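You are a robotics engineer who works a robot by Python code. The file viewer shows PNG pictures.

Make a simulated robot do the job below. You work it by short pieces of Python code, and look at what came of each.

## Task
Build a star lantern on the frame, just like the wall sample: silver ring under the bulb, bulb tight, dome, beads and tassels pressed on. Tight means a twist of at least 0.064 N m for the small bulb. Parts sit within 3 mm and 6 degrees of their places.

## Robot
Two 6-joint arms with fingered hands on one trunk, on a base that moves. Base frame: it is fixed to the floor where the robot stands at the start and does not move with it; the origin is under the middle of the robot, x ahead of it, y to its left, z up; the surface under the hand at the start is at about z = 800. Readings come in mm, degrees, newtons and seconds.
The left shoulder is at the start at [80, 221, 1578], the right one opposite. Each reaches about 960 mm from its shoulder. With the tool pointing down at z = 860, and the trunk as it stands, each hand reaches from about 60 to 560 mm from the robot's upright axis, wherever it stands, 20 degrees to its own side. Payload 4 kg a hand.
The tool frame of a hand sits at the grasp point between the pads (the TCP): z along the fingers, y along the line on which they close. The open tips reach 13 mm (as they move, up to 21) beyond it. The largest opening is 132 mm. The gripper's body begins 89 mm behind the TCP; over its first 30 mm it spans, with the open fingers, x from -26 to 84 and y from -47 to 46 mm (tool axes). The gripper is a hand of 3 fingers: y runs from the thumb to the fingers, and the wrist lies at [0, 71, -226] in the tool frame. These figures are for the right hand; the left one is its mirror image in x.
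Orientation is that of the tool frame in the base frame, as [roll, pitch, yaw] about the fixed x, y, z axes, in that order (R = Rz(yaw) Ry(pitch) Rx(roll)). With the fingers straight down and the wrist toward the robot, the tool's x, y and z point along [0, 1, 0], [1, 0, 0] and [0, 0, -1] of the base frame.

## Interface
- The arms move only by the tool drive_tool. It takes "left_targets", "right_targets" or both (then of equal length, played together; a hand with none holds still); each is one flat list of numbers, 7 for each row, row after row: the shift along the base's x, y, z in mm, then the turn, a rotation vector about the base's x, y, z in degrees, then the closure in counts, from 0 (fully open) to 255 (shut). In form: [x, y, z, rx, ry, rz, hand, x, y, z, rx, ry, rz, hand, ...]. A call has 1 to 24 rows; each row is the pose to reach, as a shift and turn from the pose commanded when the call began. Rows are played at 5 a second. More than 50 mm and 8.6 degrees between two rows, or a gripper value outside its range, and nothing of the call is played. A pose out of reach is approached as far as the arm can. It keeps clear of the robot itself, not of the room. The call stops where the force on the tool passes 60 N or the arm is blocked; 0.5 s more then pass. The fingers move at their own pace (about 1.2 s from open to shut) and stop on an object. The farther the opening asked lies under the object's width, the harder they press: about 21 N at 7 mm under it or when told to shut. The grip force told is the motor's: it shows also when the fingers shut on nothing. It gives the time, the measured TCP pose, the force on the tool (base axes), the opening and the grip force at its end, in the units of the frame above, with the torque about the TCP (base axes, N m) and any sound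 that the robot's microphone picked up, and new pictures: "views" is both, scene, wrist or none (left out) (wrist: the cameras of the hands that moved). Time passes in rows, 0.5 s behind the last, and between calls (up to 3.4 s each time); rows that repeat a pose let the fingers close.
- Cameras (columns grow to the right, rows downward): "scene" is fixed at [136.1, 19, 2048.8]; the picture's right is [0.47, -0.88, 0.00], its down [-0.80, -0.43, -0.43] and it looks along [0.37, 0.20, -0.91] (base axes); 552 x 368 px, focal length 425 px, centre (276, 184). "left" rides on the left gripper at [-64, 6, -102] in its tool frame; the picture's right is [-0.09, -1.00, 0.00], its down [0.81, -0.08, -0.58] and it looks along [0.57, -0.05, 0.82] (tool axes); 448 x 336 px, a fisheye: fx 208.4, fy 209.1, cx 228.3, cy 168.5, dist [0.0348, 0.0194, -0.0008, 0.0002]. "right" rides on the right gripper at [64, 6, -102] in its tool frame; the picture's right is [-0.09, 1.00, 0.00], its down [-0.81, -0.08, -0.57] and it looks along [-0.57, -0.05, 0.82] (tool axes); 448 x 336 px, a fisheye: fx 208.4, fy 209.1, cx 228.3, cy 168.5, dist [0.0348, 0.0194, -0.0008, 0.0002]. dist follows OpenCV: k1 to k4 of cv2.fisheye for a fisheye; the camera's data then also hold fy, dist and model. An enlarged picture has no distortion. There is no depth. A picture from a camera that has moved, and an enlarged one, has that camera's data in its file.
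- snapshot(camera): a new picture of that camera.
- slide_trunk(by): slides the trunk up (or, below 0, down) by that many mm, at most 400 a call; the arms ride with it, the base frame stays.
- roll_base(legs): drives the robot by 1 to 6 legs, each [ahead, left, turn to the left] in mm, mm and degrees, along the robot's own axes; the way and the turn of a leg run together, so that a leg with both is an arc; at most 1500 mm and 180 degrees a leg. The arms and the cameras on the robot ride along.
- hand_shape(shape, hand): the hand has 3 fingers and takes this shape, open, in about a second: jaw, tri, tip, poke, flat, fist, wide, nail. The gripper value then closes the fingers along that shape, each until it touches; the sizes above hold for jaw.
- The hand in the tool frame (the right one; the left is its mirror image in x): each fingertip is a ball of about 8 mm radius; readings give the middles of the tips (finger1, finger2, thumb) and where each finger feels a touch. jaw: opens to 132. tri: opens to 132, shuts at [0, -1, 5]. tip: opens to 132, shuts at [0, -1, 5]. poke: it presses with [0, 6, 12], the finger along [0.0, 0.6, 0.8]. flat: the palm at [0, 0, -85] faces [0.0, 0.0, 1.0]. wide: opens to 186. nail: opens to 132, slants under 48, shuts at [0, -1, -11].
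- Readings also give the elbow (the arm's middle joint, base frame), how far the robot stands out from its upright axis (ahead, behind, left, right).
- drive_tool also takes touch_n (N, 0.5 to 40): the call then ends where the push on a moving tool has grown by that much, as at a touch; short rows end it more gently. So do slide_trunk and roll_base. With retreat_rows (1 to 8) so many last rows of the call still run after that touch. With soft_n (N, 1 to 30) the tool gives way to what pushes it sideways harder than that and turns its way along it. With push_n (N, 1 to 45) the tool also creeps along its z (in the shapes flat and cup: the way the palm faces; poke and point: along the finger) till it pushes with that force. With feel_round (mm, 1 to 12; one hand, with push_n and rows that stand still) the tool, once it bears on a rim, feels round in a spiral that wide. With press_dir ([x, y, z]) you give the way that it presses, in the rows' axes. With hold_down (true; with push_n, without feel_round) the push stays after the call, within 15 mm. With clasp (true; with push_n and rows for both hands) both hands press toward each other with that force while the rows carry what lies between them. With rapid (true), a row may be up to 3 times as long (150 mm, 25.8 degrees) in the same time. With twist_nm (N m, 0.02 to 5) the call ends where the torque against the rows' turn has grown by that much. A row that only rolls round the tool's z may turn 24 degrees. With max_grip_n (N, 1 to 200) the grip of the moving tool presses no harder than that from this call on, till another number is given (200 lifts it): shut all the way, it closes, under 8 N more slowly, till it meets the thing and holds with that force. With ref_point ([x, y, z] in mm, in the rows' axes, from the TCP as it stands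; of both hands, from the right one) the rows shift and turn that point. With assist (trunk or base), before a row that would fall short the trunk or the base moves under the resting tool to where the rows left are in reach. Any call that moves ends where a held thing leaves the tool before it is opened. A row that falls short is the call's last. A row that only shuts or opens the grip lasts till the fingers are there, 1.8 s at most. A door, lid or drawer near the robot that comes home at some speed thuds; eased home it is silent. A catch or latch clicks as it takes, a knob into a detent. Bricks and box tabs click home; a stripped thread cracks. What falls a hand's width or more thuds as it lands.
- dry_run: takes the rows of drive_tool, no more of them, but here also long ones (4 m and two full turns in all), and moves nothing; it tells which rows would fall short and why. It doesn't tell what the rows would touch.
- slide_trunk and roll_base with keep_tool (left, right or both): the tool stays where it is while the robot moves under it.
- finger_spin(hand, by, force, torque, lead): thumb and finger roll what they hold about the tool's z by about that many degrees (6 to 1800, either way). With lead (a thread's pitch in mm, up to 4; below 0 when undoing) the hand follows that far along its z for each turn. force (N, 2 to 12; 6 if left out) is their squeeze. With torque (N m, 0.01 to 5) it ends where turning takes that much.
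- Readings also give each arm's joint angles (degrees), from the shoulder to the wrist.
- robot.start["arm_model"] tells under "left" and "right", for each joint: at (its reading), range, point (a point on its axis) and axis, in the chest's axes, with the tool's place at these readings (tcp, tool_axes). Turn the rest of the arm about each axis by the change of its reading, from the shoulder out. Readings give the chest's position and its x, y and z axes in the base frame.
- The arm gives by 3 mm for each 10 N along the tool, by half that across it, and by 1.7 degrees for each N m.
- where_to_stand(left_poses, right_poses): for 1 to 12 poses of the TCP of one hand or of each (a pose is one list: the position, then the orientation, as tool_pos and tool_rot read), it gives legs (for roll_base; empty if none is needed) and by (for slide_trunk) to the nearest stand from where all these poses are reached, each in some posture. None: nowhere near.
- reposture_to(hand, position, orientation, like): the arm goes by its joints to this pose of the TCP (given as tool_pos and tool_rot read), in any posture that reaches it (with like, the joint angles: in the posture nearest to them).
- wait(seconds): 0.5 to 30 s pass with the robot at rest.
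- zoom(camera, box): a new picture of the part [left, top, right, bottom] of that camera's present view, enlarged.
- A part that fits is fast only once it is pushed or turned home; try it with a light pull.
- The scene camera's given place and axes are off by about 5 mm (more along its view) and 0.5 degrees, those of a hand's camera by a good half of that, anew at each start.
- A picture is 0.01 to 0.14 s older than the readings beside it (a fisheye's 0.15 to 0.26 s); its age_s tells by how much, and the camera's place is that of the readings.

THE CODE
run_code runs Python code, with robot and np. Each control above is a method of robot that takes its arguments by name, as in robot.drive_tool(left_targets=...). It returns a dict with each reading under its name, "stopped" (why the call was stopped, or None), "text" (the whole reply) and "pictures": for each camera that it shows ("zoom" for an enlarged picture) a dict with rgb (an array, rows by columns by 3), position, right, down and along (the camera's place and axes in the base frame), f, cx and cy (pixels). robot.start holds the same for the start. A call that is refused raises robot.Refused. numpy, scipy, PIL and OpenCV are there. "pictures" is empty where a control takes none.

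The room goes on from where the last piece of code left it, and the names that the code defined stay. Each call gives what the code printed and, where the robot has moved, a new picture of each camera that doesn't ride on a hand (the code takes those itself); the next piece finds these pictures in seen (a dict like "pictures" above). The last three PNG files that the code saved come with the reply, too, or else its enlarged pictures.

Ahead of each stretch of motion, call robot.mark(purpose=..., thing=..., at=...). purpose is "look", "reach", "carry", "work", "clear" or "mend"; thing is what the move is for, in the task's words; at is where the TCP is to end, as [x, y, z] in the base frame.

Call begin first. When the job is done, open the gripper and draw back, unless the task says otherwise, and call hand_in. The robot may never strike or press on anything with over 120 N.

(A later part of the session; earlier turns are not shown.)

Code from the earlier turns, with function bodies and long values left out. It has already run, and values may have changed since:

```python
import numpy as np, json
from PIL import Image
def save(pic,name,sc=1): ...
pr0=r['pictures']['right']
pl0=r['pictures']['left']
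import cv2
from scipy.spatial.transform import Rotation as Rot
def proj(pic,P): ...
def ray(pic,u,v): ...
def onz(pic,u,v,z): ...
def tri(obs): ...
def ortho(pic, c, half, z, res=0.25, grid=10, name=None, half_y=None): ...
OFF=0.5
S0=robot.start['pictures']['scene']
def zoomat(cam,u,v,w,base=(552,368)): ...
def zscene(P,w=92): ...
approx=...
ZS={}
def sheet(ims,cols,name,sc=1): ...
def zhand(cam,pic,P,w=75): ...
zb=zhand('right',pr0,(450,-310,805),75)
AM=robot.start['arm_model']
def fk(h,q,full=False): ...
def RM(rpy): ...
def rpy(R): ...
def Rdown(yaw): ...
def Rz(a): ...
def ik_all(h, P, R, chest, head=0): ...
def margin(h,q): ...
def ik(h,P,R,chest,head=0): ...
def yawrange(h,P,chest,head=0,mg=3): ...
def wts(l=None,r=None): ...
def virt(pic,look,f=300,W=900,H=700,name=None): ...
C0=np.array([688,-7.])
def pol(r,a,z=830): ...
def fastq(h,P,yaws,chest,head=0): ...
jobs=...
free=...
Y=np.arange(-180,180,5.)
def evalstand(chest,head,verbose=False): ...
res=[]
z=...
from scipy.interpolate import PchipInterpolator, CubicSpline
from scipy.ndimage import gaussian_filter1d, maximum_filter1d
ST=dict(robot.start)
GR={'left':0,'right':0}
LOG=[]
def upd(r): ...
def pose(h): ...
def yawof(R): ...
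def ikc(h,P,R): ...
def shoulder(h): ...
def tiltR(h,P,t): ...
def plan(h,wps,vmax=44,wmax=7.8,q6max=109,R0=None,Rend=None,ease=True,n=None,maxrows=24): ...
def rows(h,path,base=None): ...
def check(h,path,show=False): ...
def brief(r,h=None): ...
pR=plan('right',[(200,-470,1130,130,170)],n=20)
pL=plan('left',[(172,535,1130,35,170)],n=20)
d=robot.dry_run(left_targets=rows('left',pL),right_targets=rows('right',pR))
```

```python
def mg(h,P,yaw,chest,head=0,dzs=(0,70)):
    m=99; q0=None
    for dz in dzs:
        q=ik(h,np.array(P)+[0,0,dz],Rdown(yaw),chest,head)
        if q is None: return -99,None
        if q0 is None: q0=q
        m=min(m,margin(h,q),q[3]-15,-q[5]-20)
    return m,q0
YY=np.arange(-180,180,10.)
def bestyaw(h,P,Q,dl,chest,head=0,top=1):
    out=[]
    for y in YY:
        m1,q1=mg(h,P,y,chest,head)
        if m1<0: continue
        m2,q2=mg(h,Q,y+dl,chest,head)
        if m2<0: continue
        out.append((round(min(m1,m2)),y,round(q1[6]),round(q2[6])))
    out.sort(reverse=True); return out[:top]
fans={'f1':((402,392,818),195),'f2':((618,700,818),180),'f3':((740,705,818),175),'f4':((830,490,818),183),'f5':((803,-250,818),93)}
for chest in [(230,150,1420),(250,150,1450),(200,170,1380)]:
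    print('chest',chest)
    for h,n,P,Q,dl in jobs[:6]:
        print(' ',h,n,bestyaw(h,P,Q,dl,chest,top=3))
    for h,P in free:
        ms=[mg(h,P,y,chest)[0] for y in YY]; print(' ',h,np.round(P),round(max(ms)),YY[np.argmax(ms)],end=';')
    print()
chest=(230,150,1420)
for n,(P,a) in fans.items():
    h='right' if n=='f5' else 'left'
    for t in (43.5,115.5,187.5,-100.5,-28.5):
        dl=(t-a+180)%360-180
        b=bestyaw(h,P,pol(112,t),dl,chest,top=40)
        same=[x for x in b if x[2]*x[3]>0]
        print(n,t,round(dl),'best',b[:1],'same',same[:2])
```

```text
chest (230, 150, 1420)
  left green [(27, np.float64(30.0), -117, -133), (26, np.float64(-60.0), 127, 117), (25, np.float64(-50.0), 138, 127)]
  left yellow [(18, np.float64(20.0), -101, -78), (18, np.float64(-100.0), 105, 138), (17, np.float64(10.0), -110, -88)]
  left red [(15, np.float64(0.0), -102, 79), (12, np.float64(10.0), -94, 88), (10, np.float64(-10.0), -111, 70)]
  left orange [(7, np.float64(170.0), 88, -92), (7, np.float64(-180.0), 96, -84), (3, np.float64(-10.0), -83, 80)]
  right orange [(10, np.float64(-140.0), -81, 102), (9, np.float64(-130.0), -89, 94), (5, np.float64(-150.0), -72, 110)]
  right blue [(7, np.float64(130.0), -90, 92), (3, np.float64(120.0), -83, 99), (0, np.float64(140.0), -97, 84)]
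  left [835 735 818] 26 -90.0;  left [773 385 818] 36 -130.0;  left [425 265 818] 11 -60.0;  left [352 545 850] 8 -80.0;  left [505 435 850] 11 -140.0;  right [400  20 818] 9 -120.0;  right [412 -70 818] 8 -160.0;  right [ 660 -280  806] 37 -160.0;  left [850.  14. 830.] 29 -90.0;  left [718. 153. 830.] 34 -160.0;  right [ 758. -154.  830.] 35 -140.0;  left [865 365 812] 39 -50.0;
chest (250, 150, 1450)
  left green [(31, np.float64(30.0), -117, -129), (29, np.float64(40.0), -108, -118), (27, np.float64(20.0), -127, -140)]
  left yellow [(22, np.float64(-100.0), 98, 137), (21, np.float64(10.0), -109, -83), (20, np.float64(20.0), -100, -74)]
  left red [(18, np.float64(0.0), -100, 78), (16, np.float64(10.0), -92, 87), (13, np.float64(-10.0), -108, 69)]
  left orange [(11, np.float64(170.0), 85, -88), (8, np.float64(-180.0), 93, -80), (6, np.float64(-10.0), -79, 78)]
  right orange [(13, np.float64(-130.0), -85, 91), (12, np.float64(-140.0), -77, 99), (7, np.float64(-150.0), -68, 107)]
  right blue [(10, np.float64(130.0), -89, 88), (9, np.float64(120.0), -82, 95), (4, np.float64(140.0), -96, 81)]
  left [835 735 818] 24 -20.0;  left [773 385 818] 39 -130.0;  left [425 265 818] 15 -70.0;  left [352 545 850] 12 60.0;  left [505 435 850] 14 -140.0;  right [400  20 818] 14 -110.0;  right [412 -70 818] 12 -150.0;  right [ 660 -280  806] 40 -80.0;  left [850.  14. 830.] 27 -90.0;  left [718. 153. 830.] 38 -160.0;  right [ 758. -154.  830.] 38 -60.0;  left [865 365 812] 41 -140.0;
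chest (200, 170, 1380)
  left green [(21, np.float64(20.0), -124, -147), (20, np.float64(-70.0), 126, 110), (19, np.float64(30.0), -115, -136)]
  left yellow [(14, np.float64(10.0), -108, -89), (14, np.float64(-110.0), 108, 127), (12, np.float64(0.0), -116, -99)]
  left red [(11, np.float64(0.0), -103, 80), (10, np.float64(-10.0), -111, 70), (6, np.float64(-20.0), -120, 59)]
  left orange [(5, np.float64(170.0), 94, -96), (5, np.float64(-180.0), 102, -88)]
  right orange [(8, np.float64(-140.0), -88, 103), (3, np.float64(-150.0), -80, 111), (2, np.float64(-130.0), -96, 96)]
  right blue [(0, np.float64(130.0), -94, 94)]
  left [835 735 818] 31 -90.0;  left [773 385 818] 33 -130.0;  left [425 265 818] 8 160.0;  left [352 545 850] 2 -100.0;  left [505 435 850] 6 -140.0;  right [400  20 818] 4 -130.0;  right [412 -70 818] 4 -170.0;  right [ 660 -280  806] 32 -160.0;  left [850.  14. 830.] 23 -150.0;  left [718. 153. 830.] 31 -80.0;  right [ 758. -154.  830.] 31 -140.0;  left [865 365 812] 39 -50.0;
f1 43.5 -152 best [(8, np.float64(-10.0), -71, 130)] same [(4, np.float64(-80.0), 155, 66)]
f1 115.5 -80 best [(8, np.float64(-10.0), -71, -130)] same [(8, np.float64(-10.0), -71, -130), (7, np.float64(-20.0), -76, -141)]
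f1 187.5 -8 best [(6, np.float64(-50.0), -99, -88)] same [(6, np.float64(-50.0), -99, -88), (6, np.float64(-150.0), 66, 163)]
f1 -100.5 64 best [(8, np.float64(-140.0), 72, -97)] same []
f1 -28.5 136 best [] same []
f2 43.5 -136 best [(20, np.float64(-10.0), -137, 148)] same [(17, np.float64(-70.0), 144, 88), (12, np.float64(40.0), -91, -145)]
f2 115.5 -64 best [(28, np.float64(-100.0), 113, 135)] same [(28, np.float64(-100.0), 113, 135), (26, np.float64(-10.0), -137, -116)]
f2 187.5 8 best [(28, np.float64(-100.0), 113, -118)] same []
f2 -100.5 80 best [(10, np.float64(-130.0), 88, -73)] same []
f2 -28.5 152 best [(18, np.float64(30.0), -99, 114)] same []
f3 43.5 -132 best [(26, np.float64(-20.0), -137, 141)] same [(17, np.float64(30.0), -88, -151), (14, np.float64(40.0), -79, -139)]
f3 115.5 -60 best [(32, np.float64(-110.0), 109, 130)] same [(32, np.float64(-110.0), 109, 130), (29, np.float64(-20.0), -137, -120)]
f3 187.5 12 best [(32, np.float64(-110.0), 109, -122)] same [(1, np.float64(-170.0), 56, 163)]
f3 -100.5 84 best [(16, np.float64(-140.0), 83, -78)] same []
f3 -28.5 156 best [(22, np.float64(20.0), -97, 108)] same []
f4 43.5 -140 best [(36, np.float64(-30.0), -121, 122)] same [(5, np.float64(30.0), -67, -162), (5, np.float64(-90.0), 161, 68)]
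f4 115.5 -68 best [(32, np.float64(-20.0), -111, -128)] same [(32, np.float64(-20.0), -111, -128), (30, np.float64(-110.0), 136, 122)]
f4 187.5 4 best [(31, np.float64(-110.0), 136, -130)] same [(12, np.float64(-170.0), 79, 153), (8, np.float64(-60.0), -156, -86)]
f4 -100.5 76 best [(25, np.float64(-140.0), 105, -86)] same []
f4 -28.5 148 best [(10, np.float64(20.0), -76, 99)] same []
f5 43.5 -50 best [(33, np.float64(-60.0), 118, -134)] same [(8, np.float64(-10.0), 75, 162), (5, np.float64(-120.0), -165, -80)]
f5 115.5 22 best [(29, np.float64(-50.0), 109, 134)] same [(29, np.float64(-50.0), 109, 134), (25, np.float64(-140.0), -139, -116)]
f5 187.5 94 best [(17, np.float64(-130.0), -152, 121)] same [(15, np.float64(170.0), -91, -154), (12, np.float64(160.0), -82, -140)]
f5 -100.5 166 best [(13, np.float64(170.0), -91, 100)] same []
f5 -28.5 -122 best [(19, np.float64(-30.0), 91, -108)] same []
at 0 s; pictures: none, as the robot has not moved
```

```python
chest=(275,150,1490)
for h,n,P,Q,dl in jobs[:6]: print(' ',h,n,bestyaw(h,P,Q,dl,chest,top=3))
for h,P in free:
    ms=[mg(h,P,y,chest)[0] for y in YY]; print(' ',h,np.round(P),round(max(ms)),YY[np.argmax(ms)],end=';')
for n,t in [('f1',187.5),('f2',-100.5),('f3',43.5),('f4',115.5),('f5',-28.5)]:
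    h='right' if n=='f5' else 'left'; P,a=fans[n]; dl=(t-a+180)%360-180
    b=bestyaw(h,P,pol(112,t),dl,chest,top=40); print(n,t,round(dl),'best',b[:1],'same',[x for x in b if x[2]*x[3]>0][:2])
from scipy.spatial.transform import Slerp
def plan(h,wps,vmax=44,wmax=7.8,q6max=108,Rend=None,ease=True,n=None):
    P0,Rs=pose(h); y0=yawof(Rs)
    rv=Rot.from_matrix(Rs@Rdown(y0).T)
    W=np.array([[*P0,y0,GR[h]]]+[list(w) for w in wps],float)
    W[0,3]+=360*np.round((W[1,3]-y0)/360)
    seg=np.maximum(np.linalg.norm(np.diff(W[:,:3],axis=0),axis=1)/vmax,np.abs(np.diff(W[:,3]))/wmax); seg=np.maximum(seg,0.6)
    s=np.r_[0,np.cumsum(seg)]; f=PchipInterpolator(s,W,axis=0)
    ss=np.linspace(0,s[-1],200); X=f(ss); u=ss/ss[-1]
    E0=rv.as_rotvec()
    E1=np.zeros(3) if Rend is None else Rot.from_matrix(Rend@Rdown(W[-1,3]).T).as_rotvec()
    sm=u*u*(3-2*u)
    Rb=[Rot.from_rotvec(E0*(1-a)+E1*a).as_matrix()@Rdown(x[3]) for x,a in zip(X,sm)]
    need=np.zeros(len(X))
    for i in range(0,len(X),3):
        x=X[i]
        for t in range(0,50,2):
            q=ikc(h,x[:3],tiltR(h,x[:3],t)@Rb[i])
            if q is not None and -q[5]<=q6max: need[i:i+3]=t;break
    if need.max()>0:
        tl=gaussian_filter1d(maximum_filter1d(need,25),9,mode='nearest')
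        e=np.clip(u/0.04,0,1)*np.clip((1-u)/0.06,0,1); tl*=e
    else: tl=need
    Rr=Rot.from_matrix([tiltR(h,x[:3],t)@R for x,t,R in zip(X,tl,Rb)])
    dl=np.maximum(np.linalg.norm(np.diff(X[:,:3],axis=0),axis=1)/vmax,np.degrees((Rr[1:]*Rr[:-1].inv()).magnitude())/wmax)
    L=np.r_[0,np.cumsum(np.maximum(dl,1e-6))]
    N=max(n or int(np.ceil(L[-1]+(1.0 if ease else 0))),1)
    w=np.ones(N)
    if ease and N>=3: w[0]=0.6; w[-1]=0.45
    tt=np.cumsum(w)/w.sum()*L[-1]; idx=np.interp(tt,L,np.arange(len(L)))
    Ro=Slerp(np.arange(len(L)),Rr)(np.clip(idx,0,len(L)-1)).as_matrix()
    Xo=np.array([np.interp(idx,np.arange(len(L)),X[:,k]) for k in range(5)]).T
    return [(x[:3],R,x[4]) for x,R in zip(Xo,Ro)]
pR=plan('right',[(400,-190,1005,108,80),(175,-470,1030,130,170)],n=22)
pL=plan('left',[(147,535,1030,30,170)],n=22)
print(check('right',pR,True)); print(check('left',pL))
d=robot.dry_run(left_targets=rows('left',pL),right_targets=rows('right',pR)); print(d['text'])
```

```text
left green [(37, np.float64(40.0), -107, -112), (36, np.float64(30.0), -116, -123), (31, np.float64(20.0), -128, -135)]
  left yellow [(27, np.float64(-100.0), 88, 136), (25, np.float64(0.0), -119, -86), (24, np.float64(-10.0), -132, -96)]
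  left red [(23, np.float64(0.0), -96, 75), (21, np.float64(10.0), -88, 84), (18, np.float64(-10.0), -104, 66)]
  left orange [(16, np.float64(170.0), 81, -81), (11, np.float64(-180.0), 89, -74), (10, np.float64(160.0), 74, -90)]
  right orange [(18, np.float64(-130.0), -79, 87), (15, np.float64(-140.0), -71, 95), (12, np.float64(-120.0), -87, 80)]
  right blue [(17, np.float64(120.0), -80, 90), (15, np.float64(130.0), -87, 83), (10, np.float64(110.0), -73, 98)]
  left [835 735 818] 18 -20.0;  left [773 385 818] 41 -40.0;  left [425 265 818] 21 150.0;  left [352 545 850] 19 70.0;  left [505 435 850] 18 0.0;  right [400  20 818] 20 30.0;  right [412 -70 818] 14 -40.0;  right [ 660 -280  806] 43 -170.0;  left [850.  14. 830.] 21 -160.0;  left [718. 153. 830.] 41 -80.0;  right [ 758. -154.  830.] 42 -60.0;  left [865 365 812] 40 -40.0;f1 187.5 -8 best [(9, np.float64(-50.0), -37, -77)] same [(9, np.float64(-50.0), -37, -77), (8, np.float64(-40.0), -45, -69)]
f2 -100.5 80 best [(10, np.float64(60.0), -71, 82)] same []
f3 43.5 -132 best [(27, np.float64(-20.0), -134, 140)] same [(24, np.float64(30.0), -83, -143), (21, np.float64(40.0), -75, -130)]
f4 115.5 -68 best [(39, np.float64(-20.0), -105, -117)] same [(39, np.float64(-20.0), -105, -117), (38, np.float64(-30.0), -115, -128)]
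f5 -28.5 -122 best [(24, np.float64(-30.0), 83, -101)] same []
[ 564.3   39.8 1003.6] yaw 90 tilt 4 g 1 [ -25.2   38.4    0.    45.6   17.7 -116.2   27.6]
[ 561.    34.9 1003.6] yaw 91 tilt 11 g 3 [ -24.8   30.7    0.    59.4   17.5 -115.8   26.6]
[ 557.7   30.2 1003.6] yaw 92 tilt 17 g 4 [ -24.4   24.5    0.    69.5   17.  -113.3   24.8]
[ 554.5   25.5 1003.6] yaw 93 tilt 24 g 6 [ -24.    18.9    0.    77.5   16.5 -109.3   22.7]
[ 549.4   18.  1003.6] yaw 95 tilt 31 g 9 [ -23.4   13.5    0.    84.3   15.8 -104.8   20.3]
[ 527.6  -13.6 1003.7] yaw 97 tilt 33 g 20 [ -21.7    7.3    0.    92.2   13.1 -105.3   16.3]
[ 505.6  -45.1 1003.8] yaw 99 tilt 34 g 31 [ -19.8    1.8    0.    98.7   10.1 -106.    12.4]
[ 483.4  -76.4 1004. ] yaw 101 tilt 34 g 42 [ -17.8   -3.     0.   104.1    6.8 -106.9    8.3]
[ 461.  -107.6 1004.2] yaw 102 tilt 34 g 52 [ -15.7   -7.6    0.   108.9    3.2 -107.4    4. ]
[ 438.3 -138.6 1004.5] yaw 104 tilt 34 g 63 [ -13.4  -12.2    0.   113.2   -0.7 -107.1   -0.5]
[ 415.5 -169.4 1004.8] yaw 105 tilt 34 g 73 [ -11.   -16.6    0.   116.9   -4.9 -106.3   -5. ]
[ 392.3 -200.1 1005.2] yaw 106 tilt 34 g 83 [  -8.4  -20.8    0.   120.    -9.5 -105.2   -9.4]
[ 369.  -230.6 1006. ] yaw 108 tilt 33 g 93 [  -5.5  -24.2    0.   122.4  -14.3 -104.7  -14.1]
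[ 345.6 -261.  1007.6] yaw 110 tilt 31 g 103 [  -2.2  -27.1    0.   124.3  -19.4 -104.5  -19.3]
[ 321.9 -291.2 1009.6] yaw 112 tilt 29 g 113 [   1.6  -29.4    0.   125.7  -24.8 -104.2  -25.1]
[ 298.1 -321.2 1012.2] yaw 115 tilt 27 g 123 [   6.4  -30.9    0.   126.6  -30.2 -103.9  -32.3]
[ 274.1 -351.  1015.1] yaw 118 tilt 24 g 133 [  12.7  -31.4    0.   127.   -35.3 -103.4  -41.6]
[ 249.9 -380.7 1018.4] yaw 122 tilt 20 g 142 [  21.   -30.7    0.   127.1  -39.5 -102.3  -53.7]
[ 226.9 -408.5 1021.8] yaw 125 tilt 14 g 151 [  30.7  -28.4    0.   126.7  -41.8 -101.1  -68. ]
[ 205.4 -434.2 1025.1] yaw 127 tilt 8 g 159 [  40.5  -25.1    0.   125.6  -42.2 -100.1  -82.6]
[ 186.2 -456.9 1028.2] yaw 129 tilt 1 g 166 [ 49.1 -20.9   0.  123.7 -41.1 -99.9 -96. ]
code12:70: RuntimeWarning: invalid value encountered in arccos
  for (P,R,g),q in zip(path,qs): print(P,'yaw %.0f tilt %.0f g %.0f'%(yawof(R),np.degrees(np.arccos(-R[2,2])),g),q)
[ 175. -470. 1030.] yaw 130 tilt nan g 170 [  53.4  -19.6    0.   123.2  -40.4  -98.2 -101.3]
n=22 margin=-1.2 maxdq=14.6 maxtilt=34
n=22 margin=3.5 maxdq=5.3 maxtilt=11
right hand would fall short: row 1, 2, 3, 4, 5, 6, 7, 8, 9, 10, 11, 12, 13, 14, 15, 16, 17, 18, 19, 20, 21, 22 (row 1: joint 5 at its end (1 is at the shoulder); short by 4.0 mm and 3.0 degrees; another posture of the arm reaches the last pose; with assist the robot looks for a place from which the rows are in reach)
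left fingertips at the last pose, as now bent (base frame): [[172.0, 464.0, 1027.0], [193.0, 476.0, 1027.0], [108.0, 599.0, 1027.0]]
right fingertips at the last pose, as now bent (base frame): [[222.0, -415.0, 1025.0], [237.0, -433.0, 1025.0], [115.0, -520.0, 1026.0]]
at 0 s; pictures: scene
```

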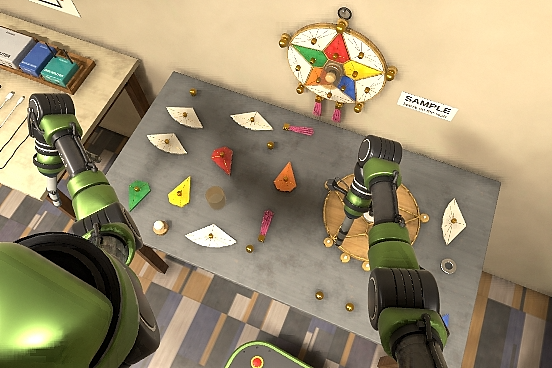

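```python
def fkc(h,q):
    c=np.array(ST['chest position']); A=np.array(ST['chest axes']).T
    P,R=fk(h,q); R=Rot.from_matrix(A@R).as_matrix(); return A@P+c,R
def resample(Ps,Rs,Gs,vmax=44,wmax=7.8,n=None,ease=True):
    Ps=np.array(Ps); Rr=Rot.from_matrix(np.array(Rs))
    dl=np.maximum(np.linalg.norm(np.diff(Ps,axis=0),axis=1)/vmax,np.degrees((Rr[1:]*Rr[:-1].inv()).magnitude())/wmax)
    L=np.r_[0,np.cumsum(np.maximum(dl,1e-6))]
    N=max(n or int(np.ceil(L[-1]+(1.0 if ease else 0))),1); w=np.ones(N)
    if ease and N>=3: w[0]=0.6; w[-1]=0.45
    tt=np.cumsum(w)/w.sum()*L[-1]; ar=np.arange(len(L)); idx=np.clip(np.interp(tt,L,ar),0,len(L)-1)
    Ro=Slerp(ar,Rr)(idx).as_matrix()
    Po=np.array([np.interp(idx,ar,Ps[:,k]) for k in range(3)]).T; Go=np.interp(idx,ar,Gs)
    return list(zip(Po,Ro,Go))
def jplan(h,P1,R1,g,n=None,b6=0):
    P0,R0=pose(h); q0=ikc(h,P0,R0); q1=ikc(h,P1,R1); u=np.linspace(0,1,120); Ps=[];Rs=[]
    for a in u:
        q=q0+(q1-q0)*a; q[5]+=b6*np.sin(np.pi*a); P,R=fkc(h,q); Ps.append(P); Rs.append(R)
    Ps=np.array(Ps); Ps+= np.outer(1-u,P0-Ps[0])+np.outer(u,np.array(P1)-Ps[-1])
    return resample(Ps,Rs,GR[h]+(g-GR[h])*u,n=n)
pR=jplan('right',(175,-470,1030),Rdown(125),170,n=20,b6=5)
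pL=jplan('left',(147,535,1030),Rdown(35),170,n=20)
print(check('right',pR,True)); print(check('left',pL))
d=robot.dry_run(left_targets=rows('left',pL),right_targets=rows('right',pR)); print(d['text'])
```

```text
[579.6  21.1 995.8] yaw 91 tilt 2 g 5 [ -23.    42.9    0.    35.7   15.7 -113.2   23.6]
[598.5 -17.5 984.3] yaw 92 tilt 7 g 14 [ -18.9   39.6    0.    40.4   12.6 -111.8   17. ]
[612.6 -58.5 974.7] yaw 94 tilt 11 g 23 [ -14.7   36.2    0.    45.2    9.5 -110.3   10.4]
[ 621.3 -101.3  967. ] yaw 96 tilt 14 g 32 [ -10.4   32.7    0.    50.     6.4 -108.9    3.6]
[ 624.2 -145.3  961. ] yaw 99 tilt 17 g 42 [  -6.1   29.3    0.    54.9    3.2 -107.6   -3.2]
[ 620.8 -189.4  956.8] yaw 101 tilt 20 g 51 [  -1.8   25.8    0.    59.9   -0.1 -106.3  -10.1]
[ 611.2 -232.6  954. ] yaw 104 tilt 22 g 60 [   2.5   22.3    0.    64.8   -3.3 -105.2  -17. ]
[ 595.5 -274.2  952.7] yaw 106 tilt 23 g 70 [   6.9   18.8    0.    69.7   -6.5 -104.2  -23.9]
[ 574.2 -313.1  952.7] yaw 109 tilt 24 g 79 [  11.2   15.3    0.    74.6   -9.7 -103.3  -30.8]
[ 547.8 -348.9  953.8] yaw 111 tilt 24 g 88 [  15.5   11.8    0.    79.5  -12.9 -102.6  -37.5]
[ 517.1 -380.8  956.2] yaw 113 tilt 23 g 97 [  19.7    8.4    0.    84.2  -16.  -102.   -44.2]
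[ 482.6 -408.6  959.7] yaw 115 tilt 22 g 106 [  23.8    5.1    0.    89.   -19.1 -101.6  -50.9]
[ 445.1 -431.9  964.5] yaw 118 tilt 20 g 115 [  27.9    1.8    0.    93.6  -22.1 -101.4  -57.4]
[ 405.2 -450.6  970.6] yaw 119 tilt 18 g 124 [  32.    -1.5    0.    98.2  -25.2 -101.2  -63.8]
[ 363.7 -464.6  978. ] yaw 121 tilt 15 g 133 [  36.    -4.7    0.   102.8  -28.1 -101.1  -70.2]
[ 321.2 -473.9  987. ] yaw 123 tilt 12 g 141 [  40.    -7.9    0.   107.3  -31.1 -101.1  -76.5]
[ 278.3 -478.4  997.4] yaw 124 tilt 9 g 150 [  43.9  -11.1    0.   111.7  -34.  -101.2  -82.7]
[ 235.5 -478.2 1009.5] yaw 125 tilt 5 g 158 [  47.8  -14.2    0.   116.1  -36.9 -101.3  -88.9]
[ 193.5 -473.5 1023.3] yaw 125 tilt 2 g 166 [  51.6  -17.3    0.   120.5  -39.7 -101.5  -95. ]
[ 175. -470. 1030.] yaw 125 tilt 0 g 170 [  53.4  -18.6    0.   122.4  -41.  -101.6  -97.7]
n=20 margin=1.8 maxdq=6.9 maxtilt=24
n=20 margin=3.8 maxdq=3.2 maxtilt=5
every row is in reach
left fingertips at the last pose, as now bent (base frame): [[178.0, 466.0, 1027.0], [198.0, 480.0, 1027.0], [102.0, 595.0, 1027.0]]
right fingertips at the last pose, as now bent (base frame): [[227.0, -419.0, 1025.0], [240.0, -439.0, 1025.0], [112.0, -514.0, 1026.0]]
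at 0 s; pictures: scene
```

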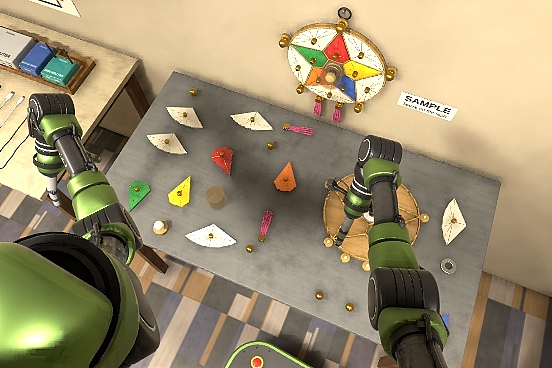

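```python
V0={}
for nm,P in dict(c=(688,-7,820),g=(715,140,820),o=(560,70,820),b=(575,-100,820),h=(835,10,820),i1=(735,45,820),i2=(650,60,820),i3=(615,-15,820),t=(530,-20,820)).items():
    V0[nm]=zhand('right',pr0,P,75)
VL0={nm:zhand('left',pl0,P,75) for nm,P in dict(green=(410,680,810),f2=(618,700,810)).items()}
def drive(h,path,**kw):
    r=upd(robot.drive_tool(**{h+'_targets':rows(h,path)},**kw)); GR[h]=float(np.clip(round(path[-1][2]),0,255)); return r
robot.mark(purpose='reach',thing='blue and green panels',at=[450,-320,943])
r=upd(robot.drive_tool(left_targets=rows('left',pL),right_targets=rows('right',pR),views='none')); GR={'left':170,'right':170}
print(r['text'])
zF1=zscene((690,-7,815),130); save(zF1,'a.png',2)
SF={nm:zscene(P) for nm,P in dict(c=(690,-7,815),far=(790,0,815),near=(590,0,815),l=(690,80,815),r=(690,-90,815),blue=(460,-320,810)).items()}
sheet([SF[k]['rgb'] for k in ['c','blue']],2,'b.png',1.4)
```

```text
t: 4.7
left_tool_pos: [144.8, 535.6, 1031.1]
left_tool_rot: [179.8, 0.0, 35.0]
left_wrist_force: [0.9, -0.4, 0.8]
left_ft_torque: [-0.02, -0.03, 0.02]
left_grip_width: 44.3
left_grasp_force: 0.0
left_shape: jaw
left_fingertips: [[-12.4, 29.4, 4.4], [12.1, 30.4, 4.9], [0.2, -29.6, 3.8]]
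left_joint angles: [67.8, -15.4, 0.0, 120.2, -32.9, -82.0, -124.7]
left_elbow: [54.9, 162.7, 1206.5]
right_tool_pos: [174.8, -471.0, 1028.7]
right_tool_rot: [179.8, -0.2, 125.1]
right_wrist_force: [-0.2, 0.3, 0.8]
right_ft_torque: [-0.03, 0.01, 0.04]
right_grip_width: 43.2
right_grasp_force: 0.2
right_shape: jaw
right_fingertips: [[12.1, 30.3, 5.7], [-11.6, 29.8, 4.6], [-0.1, -30.0, 3.7]]
right_joint angles: [54.4, -18.3, 0.0, 122.3, -40.6, -101.2, -98.7]
right_elbow: [31.7, -156.1, 1209.9]
left joints allow a turn about the tool's z of: [40.0, -50.0]
right joints allow a turn about the tool's z of: [20.0, -70.0]
trunk travel left (down, up): [-830.0, 10.0]
robot x, y, heading: [-0.9, -2.9, 0.2]
stands out: [298.0, 290.0, 599.0, 520.0]
chest position: [2.3, -0.7, 1577.3]
chest axes: [[1.0, 0.0, -0.0007], [0.0, 1.0, -0.0001], [0.0007, 0.0001, 1.0]]
at 5 s; pictures: scene, a.png, b.png
```

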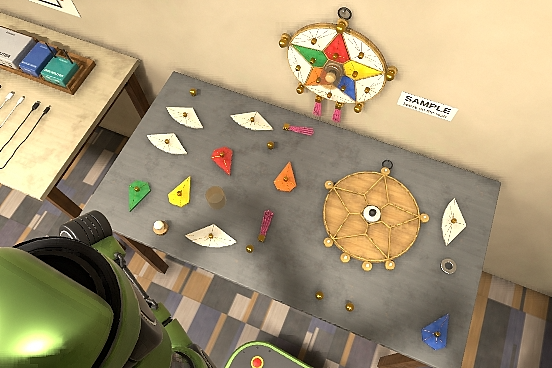

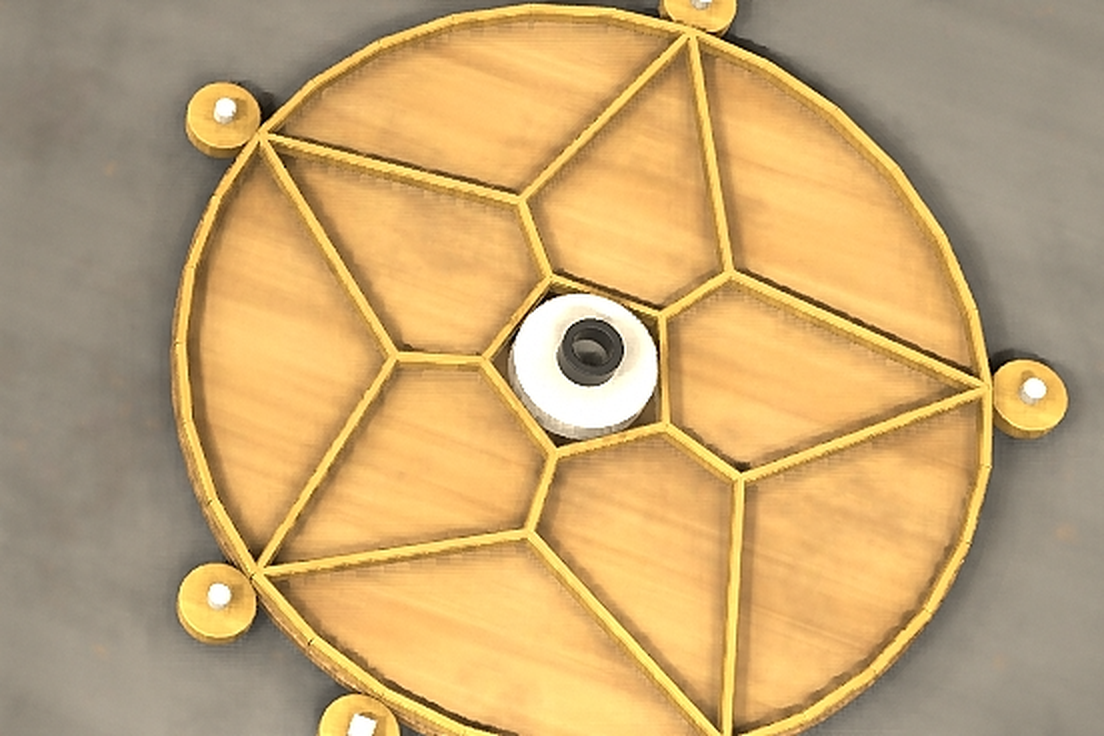

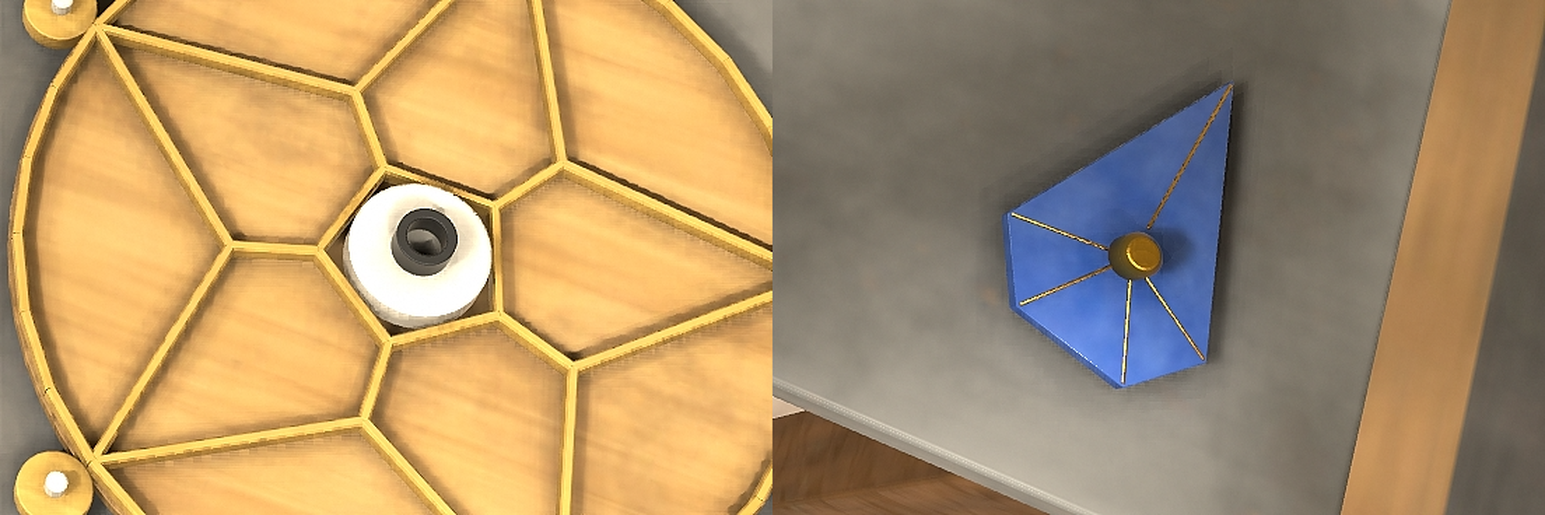

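```python
approx['blue']=(455,-320)
for k,v in approx.items(): ZS[k]=zscene((v[0],v[1],810))
SS=[zoomat('scene',u,v,92) for u,v in [(322,108),(365,75),(300,45),(345,25),(331,72),(360,100),(300,85)]]
SSall=zoomat('scene',338,66,184)
ims=[ortho(ZS[k],approx[k],85,807,res=0.25,grid=10) for k in ['orange','f5']]
sheet(ims,2,'a.png')
ortho(zF1,(690,-7),170,818,res=0.3,grid=20,name='b.png')
```

```text
at 5 s; pictures: a.png, b.png
```

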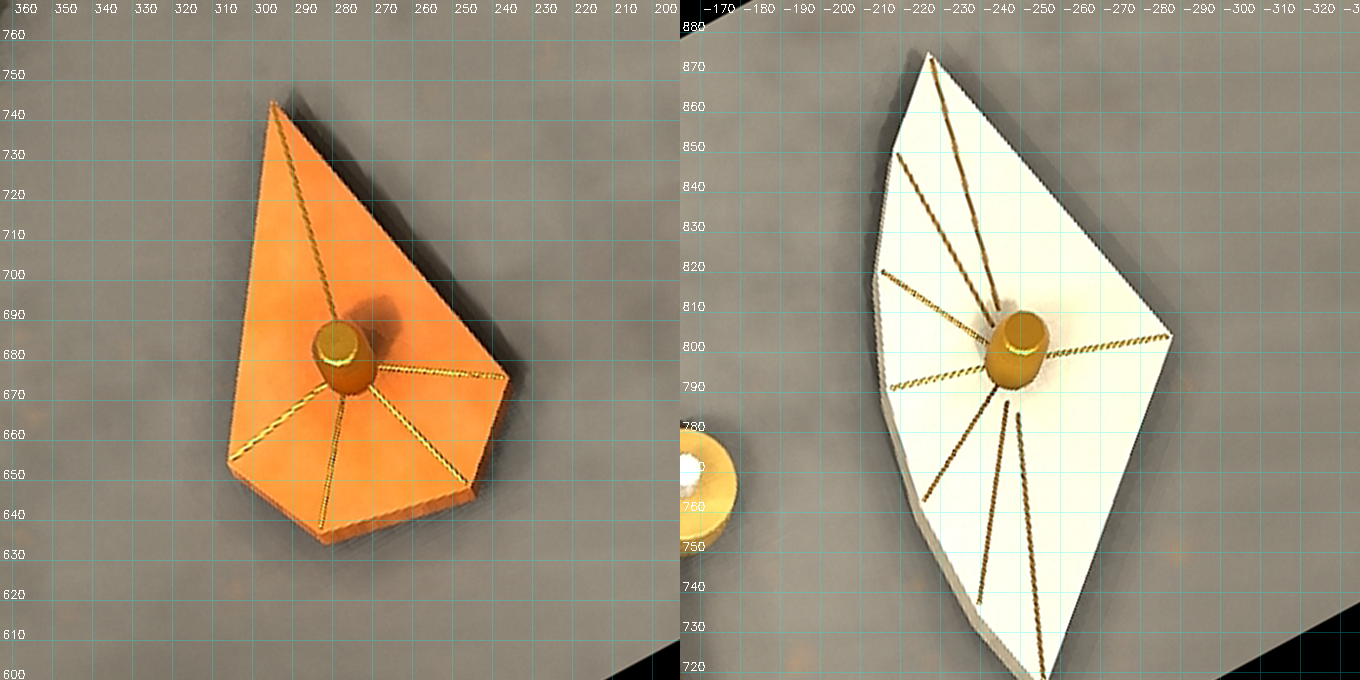

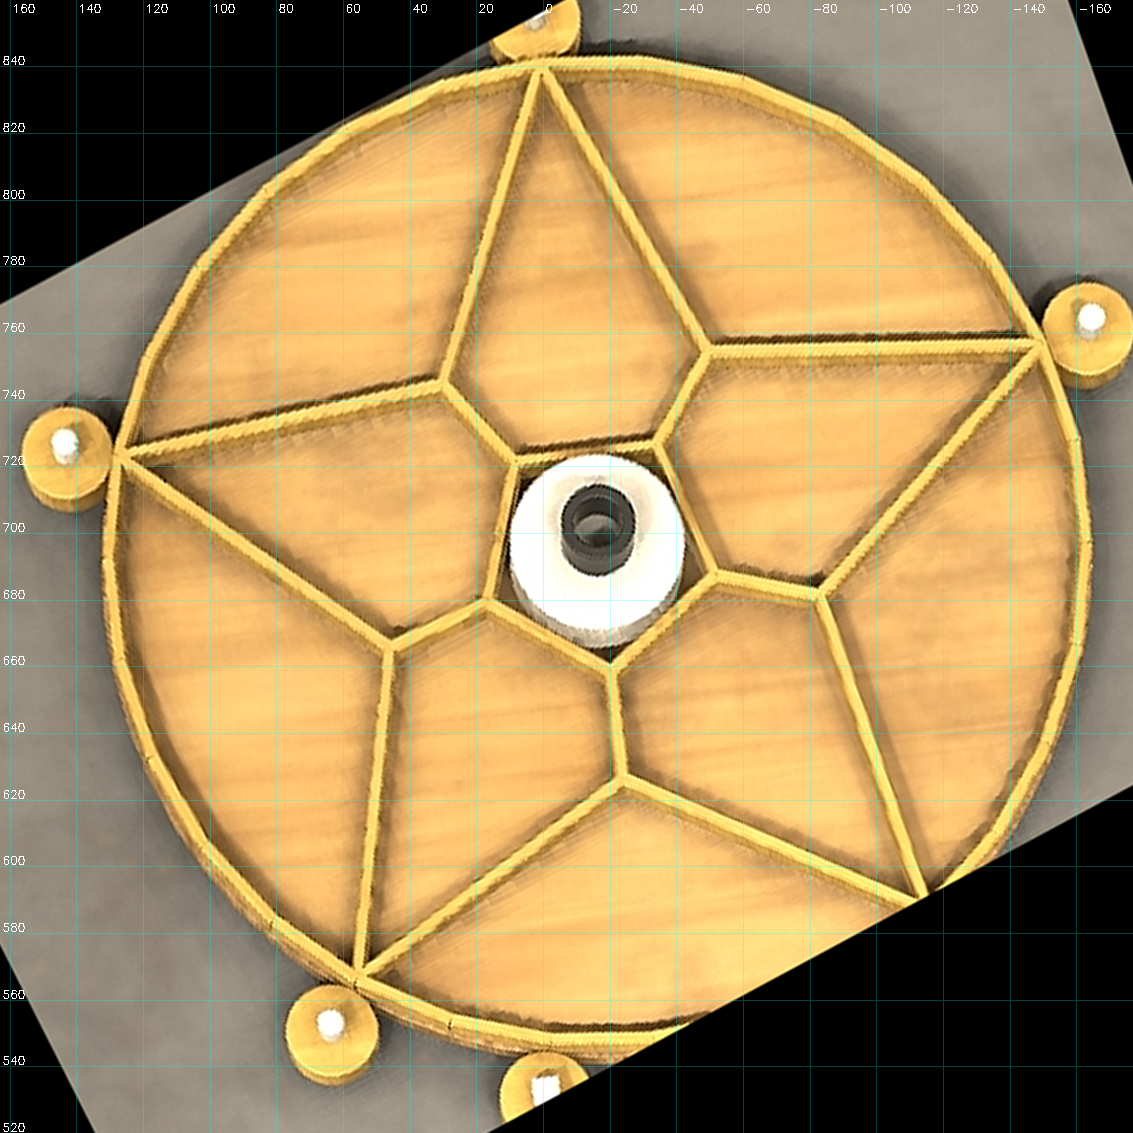

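```python
robot.mark(purpose='reach',thing='blue and green panels',at=[450,-320,943])
r=upd(robot.roll_base(legs=[[275,152,0]])); print(r['text'])
if not r['stopped']:
    r=upd(robot.slide_trunk(by=-87)); print(r['text'])
a=robot.snapshot(camera='right')['pictures']['right']; b=robot.snapshot(camera='left')['pictures']['left']
sheet([b['rgb'],a['rgb']],2,'a.png',1.6)
```

```text
t: 7.7
left_tool_pos: [420.0, 685.5, 1030.9]
left_tool_rot: [179.8, 0.0, 34.9]
left_wrist_force: [0.2, 0.6, 0.4]
left_ft_torque: [-0.01, -0.03, 0.0]
left_grip_width: 44.6
left_grasp_force: 0.0
left_shape: jaw
left_fingertips: [[-11.4, 30.0, 5.6], [12.1, 30.4, 4.9], [0.2, -31.1, 4.2]]
left_joint angles: [67.7, -15.4, 0.0, 120.2, -33.0, -82.1, -124.7]
left_elbow: [331.7, 315.0, 1205.5]
right_tool_pos: [447.4, -319.3, 1029.5]
right_tool_rot: [179.8, -0.2, 124.9]
right_wrist_force: [0.6, -0.8, 0.1]
right_ft_torque: [0.0, -0.05, 0.01]
right_grip_width: 43.2
right_grasp_force: 0.2
right_shape: jaw
right_fingertips: [[12.1, 30.3, 5.7], [-11.6, 29.8, 4.6], [0.2, -30.8, 3.9]]
right_joint angles: [54.3, -18.3, 0.0, 122.2, -40.7, -101.2, -98.6]
right_elbow: [305.9, -3.6, 1206.9]
trunk travel left (down, up): [-831.0, 9.0]
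robot x, y, heading: [273.3, 151.6, -0.2]
stands out: [298.0, 290.0, 598.0, 520.0]
chest position: [273.6, 152.4, 1577.6]
chest axes: [[1.0, -0.0024, 0.0], [0.0024, 1.0, 0.0003], [0.0, -0.0003, 1.0]]
t: 9.4
left_tool_pos: [421.0, 686.2, 943.9]
left_tool_rot: [179.8, 0.0, 34.9]
left_wrist_force: [-0.1, 0.0, 0.7]
left_ft_torque: [0.0, -0.01, -0.01]
left_grip_width: 44.6
left_grasp_force: 0.0
left_shape: jaw
left_fingertips: [[-11.4, 30.0, 5.6], [12.1, 30.4, 4.9], [0.2, -31.1, 4.2]]
left_joint angles: [67.7, -15.4, 0.0, 120.3, -33.0, -82.2, -124.7]
left_elbow: [328.8, 315.8, 1118.7]
right_tool_pos: [446.3, -319.3, 941.8]
right_tool_rot: [179.8, -0.2, 124.9]
right_wrist_force: [0.2, -0.2, -1.1]
right_ft_torque: [-0.04, -0.02, 0.01]
right_grip_width: 43.2
right_grasp_force: 0.0
right_shape: jaw
right_fingertips: [[12.1, 30.3, 5.7], [-11.6, 29.8, 4.6], [0.2, -30.8, 3.9]]
right_joint angles: [54.4, -18.2, 0.0, 122.3, -40.7, -101.2, -98.8]
right_elbow: [304.3, -2.8, 1122.6]
trunk travel left (down, up): [-744.0, 96.0]
robot x, y, heading: [273.3, 151.6, -0.2]
stands out: [298.0, 290.0, 598.0, 521.0]
chest position: [273.8, 151.3, 1489.6]
chest axes: [[1.0, -0.0024, -0.0005], [0.0024, 1.0, -0.0001], [0.0005, 0.0001, 1.0]]
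at 9 s; pictures: scene, a.png
```

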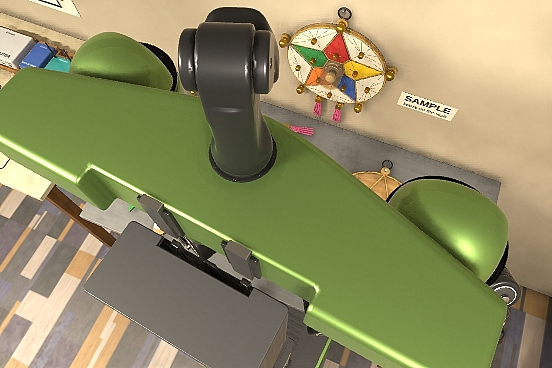

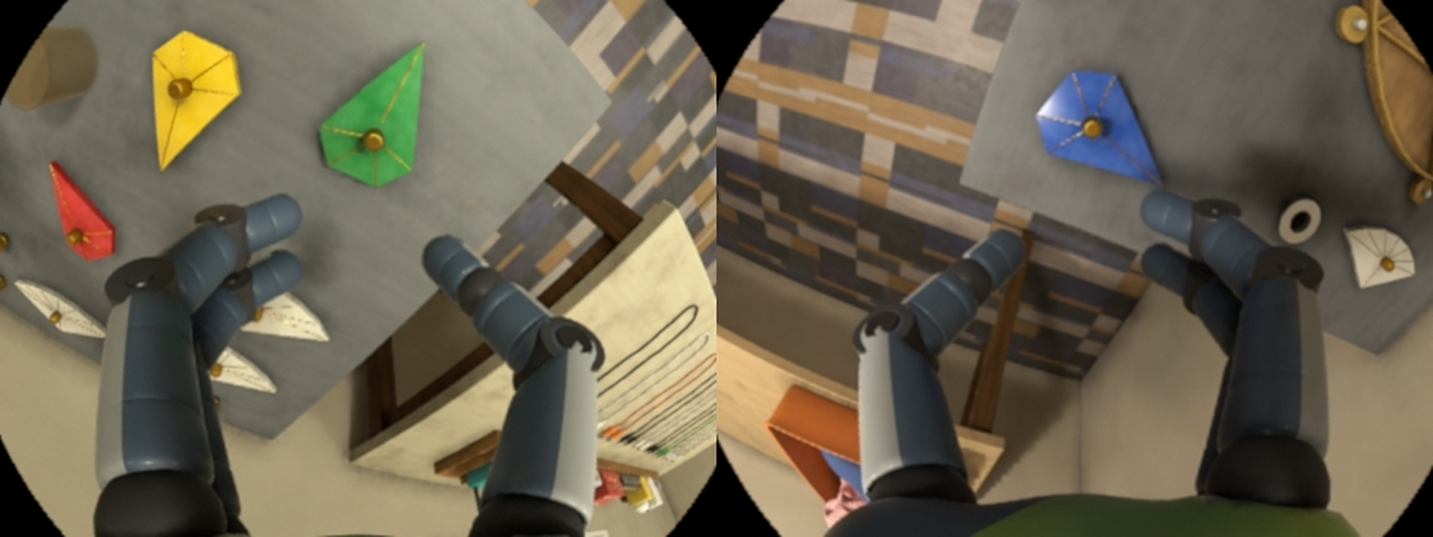

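```python
CAL={'left':np.zeros(6),'right':np.zeros(6)}
def tag(p,h):
    p=dict(p); p['h']=h; p['tP'],p['tR']=pose(h); return p
def cor(p,cal=None,dP=None,dR=None):
    if 'h' not in p: return p
    c=CAL[p['h']] if cal is None else cal
    q=dict(p); R=p['tR']; M=R@Rot.from_rotvec(np.radians(c[3:])).as_matrix()@R.T
    pos=np.asarray(p['position'])+R@c[:3]
    if dR is not None:
        E=Rot.from_rotvec(np.radians(dR)).as_matrix(); M=E@M; pos=p['tP']+E@(pos-p['tP'])
    if dP is not None: pos=pos+dP
    q['position']=pos
    for k in('right','down','along'): q[k]=M@np.asarray(p[k])
    q.pop('h'); return q
def snap(h): return tag(robot.snapshot(camera=h)['pictures'][h],h)
def zbox(h,pic,Ps,pad=6,minw=56):
    uv=proj(cor(pic),np.atleast_2d(Ps)); lo=uv.min(0)-pad; hi=uv.max(0)+pad
    c=(lo+hi)/2; w=max((hi-lo).max(),minw)
    l,t=np.clip(c-w/2,0,[448-w,336-w]) if w<336 else (max(c[0]-w/2,0),0)
    return tag(robot.zoom(camera=h,box=[int(l),int(t),int(min(l+w,448)),int(min(t+w,336))])['pictures']['zoom'],h)
def ringpts(c,r,z,n=12): 
    a=np.linspace(0,2*np.pi,n,endpoint=False); return np.c_[c[0]+r*np.cos(a),c[1]+r*np.sin(a),np.full(n,z)]
sR=snap('right'); sL=snap('left')
zb1=zbox('right',sR,ringpts((462,-315),58,807)); zg1=zbox('left',sL,ringpts((405,682),58,807))
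print(zb1['rgb'].shape,zb1['f'])
sheet([ortho(cor(zb1),(462,-315),75,806,res=0.22),ortho(cor(zg1),(405,682),75,806,res=0.22)],2,'a.png')
sheet([ortho(ZS['blue'],(462,-315),75,806,res=0.22),ortho(ZS['green'],(405,682),75,806,res=0.22)],2,'b.png')
```

```text
(448, 448, 3) 714.7
at 9 s; pictures: a.png, b.png
```

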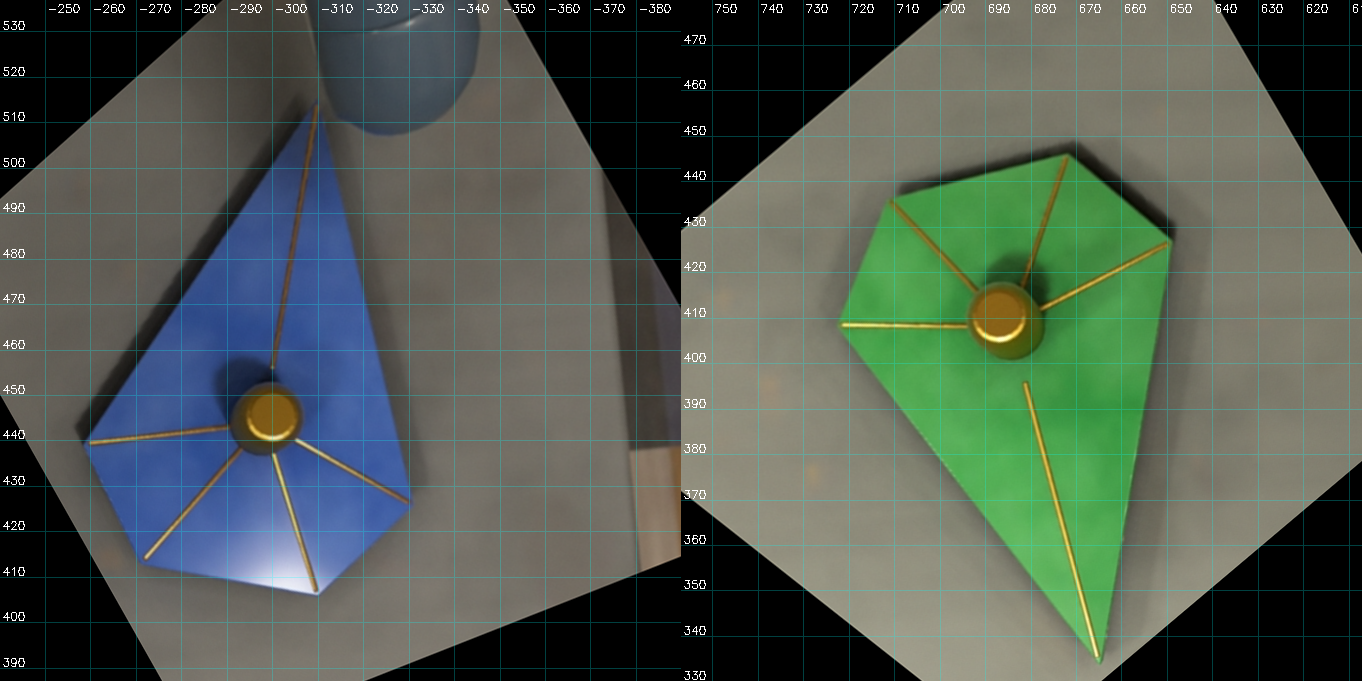

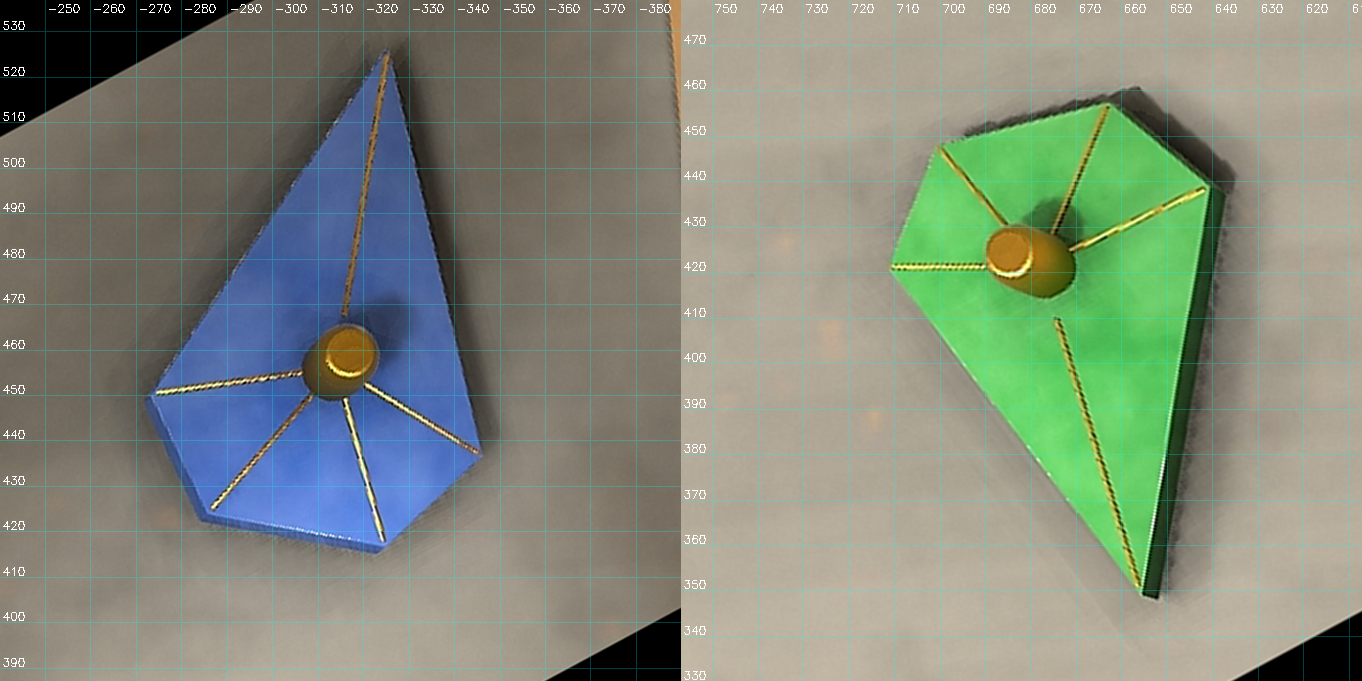

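```python
from scipy.ndimage import map_coordinates, gaussian_filter
def inset(poly,d):
    poly=np.array(poly,float); n=len(poly); out=[]
    for i in range(n):
        a,b,c=poly[i-1],poly[i],poly[(i+1)%n]
        n1=np.array([-(b-a)[1],(b-a)[0]]); n1/=np.linalg.norm(n1); n2=np.array([-(c-b)[1],(c-b)[0]]); n2/=np.linalg.norm(n2)
        out.append(b+np.linalg.solve(np.array([n1,n2]),[d,d]))
    return np.array(out)
def pv(r,a): return np.array([r*np.cos(np.radians(a)),r*np.sin(np.radians(a))])
def centroid(p):
    x,y=p.T; x1,y1=np.roll(x,-1),np.roll(y,-1); c=x*y1-x1*y
    return np.array([((x+x1)*c).sum(),((y+y1)*c).sum()])/(3*c.sum())
GEO=dict(R=146.3,ri=68.6,rp=36.2,d=2.9,t=6.0)
def pocket(kind,g=None):
    g=g or GEO
    if kind=='kite': return np.array([pv(g['R'],0),pv(g['ri'],36),pv(g['rp'],36),pv(g['rp'],-36),pv(g['ri'],-36)])
    return np.array([pv(g['ri'],0)]+[pv(g['R'],a) for a in range(-36,37,12)])
def panel(kind,g=None):
    g=g or GEO; p=inset(pocket(kind,g),g['d']); c=centroid(p); return p-c,c[0]
for k in('kite','fan'): print(k,panel(k))
def lab(pic):
    if '_lab' not in pic: pic['_lab']=cv2.cvtColor(pic['rgb'].astype(np.float32)/255,cv2.COLOR_RGB2Lab)
    return pic['_lab']
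def sample(img,uv):
    return np.stack([map_coordinates(img[...,c],[uv[...,1]-OFF,uv[...,0]-OFF],order=1,mode='nearest') for c in range(img.shape[2])],-1)
def inpic(pic,uv,m=3):
    H,W=pic['rgb'].shape[:2]; return (uv[...,0]>m)&(uv[...,0]<W-m)&(uv[...,1]>m)&(uv[...,1]<H-m)
def side(pic,c,az,half=(20,20),res=0.06,z0=None):
    # rectify onto the vertical plane through c that faces the camera
    p=cor(pic); d=np.asarray(p['position'])[:2]-np.array(c[:2]); d/=np.linalg.norm(d); t=np.array([-d[1],d[0],0])
    U=np.arange(-half[0],half[0],res); V=np.arange(half[1],-half[1],-res)
    P=np.array(c,float)+U[None,:,None]*t+V[:,None,None]*np.array([0,0,1.])
    uv=proj(p,P).astype(np.float32); im=np.ascontiguousarray(cv2.remap(p['rgb'].astype(np.uint8),uv[...,0]-OFF,uv[...,1]-OFF,cv2.INTER_CUBIC))
    ov=im.copy()
    for z in np.arange(np.ceil((c[2]-half[1])/5)*5,c[2]+half[1],5):
        r=int((c[2]+half[1]-z)/res); cv2.line(ov,(0,r),(im.shape[1],r),(0,255,255),1); cv2.putText(im,str(int(z)),(2,r-2),0,0.4,(255,255,255),1);cv2.putText(ov,str(int(z)),(2,r-2),0,0.4,(255,255,255),1)
    for x in np.arange(-int(half[0]/5)*5,half[0],5):
        q=int((x+half[0])/res); cv2.line(ov,(q,0),(q,im.shape[0]),(0,255,255),1)
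    return cv2.addWeighted(ov,0.3,im,0.7,0)
zk=zbox('left',sL,[(650,514,815)],minw=56); zk2=zbox('left',sL,[(818,500,815)],minw=56)
zd=zbox('left',sL,[(500,435,830)],minw=75)
sheet([zb['rgb'],zk['rgb'],zk2['rgb'],zd['rgb']],2,'a.png',1.5)
```

```text
kite (array([[ 67.2,   0. ],
       [-16.1,  37. ],
       [-39.8,  19.8],
       [-39.8, -19.8],
       [-16.1, -37. ]]), np.float64(71.9553892240638))
fan (array([[-41.5,   0. ],
       [  4.9, -80.2],
       [ 17.5, -58.3],
       [ 26.8, -29.8],
       [ 29.9,   0. ],
       [ 26.8,  29.8],
       [ 17.5,  58.3],
       [  4.9,  80.2]]), np.float64(113.45554002479061))
at 9 s; pictures: a.png
```

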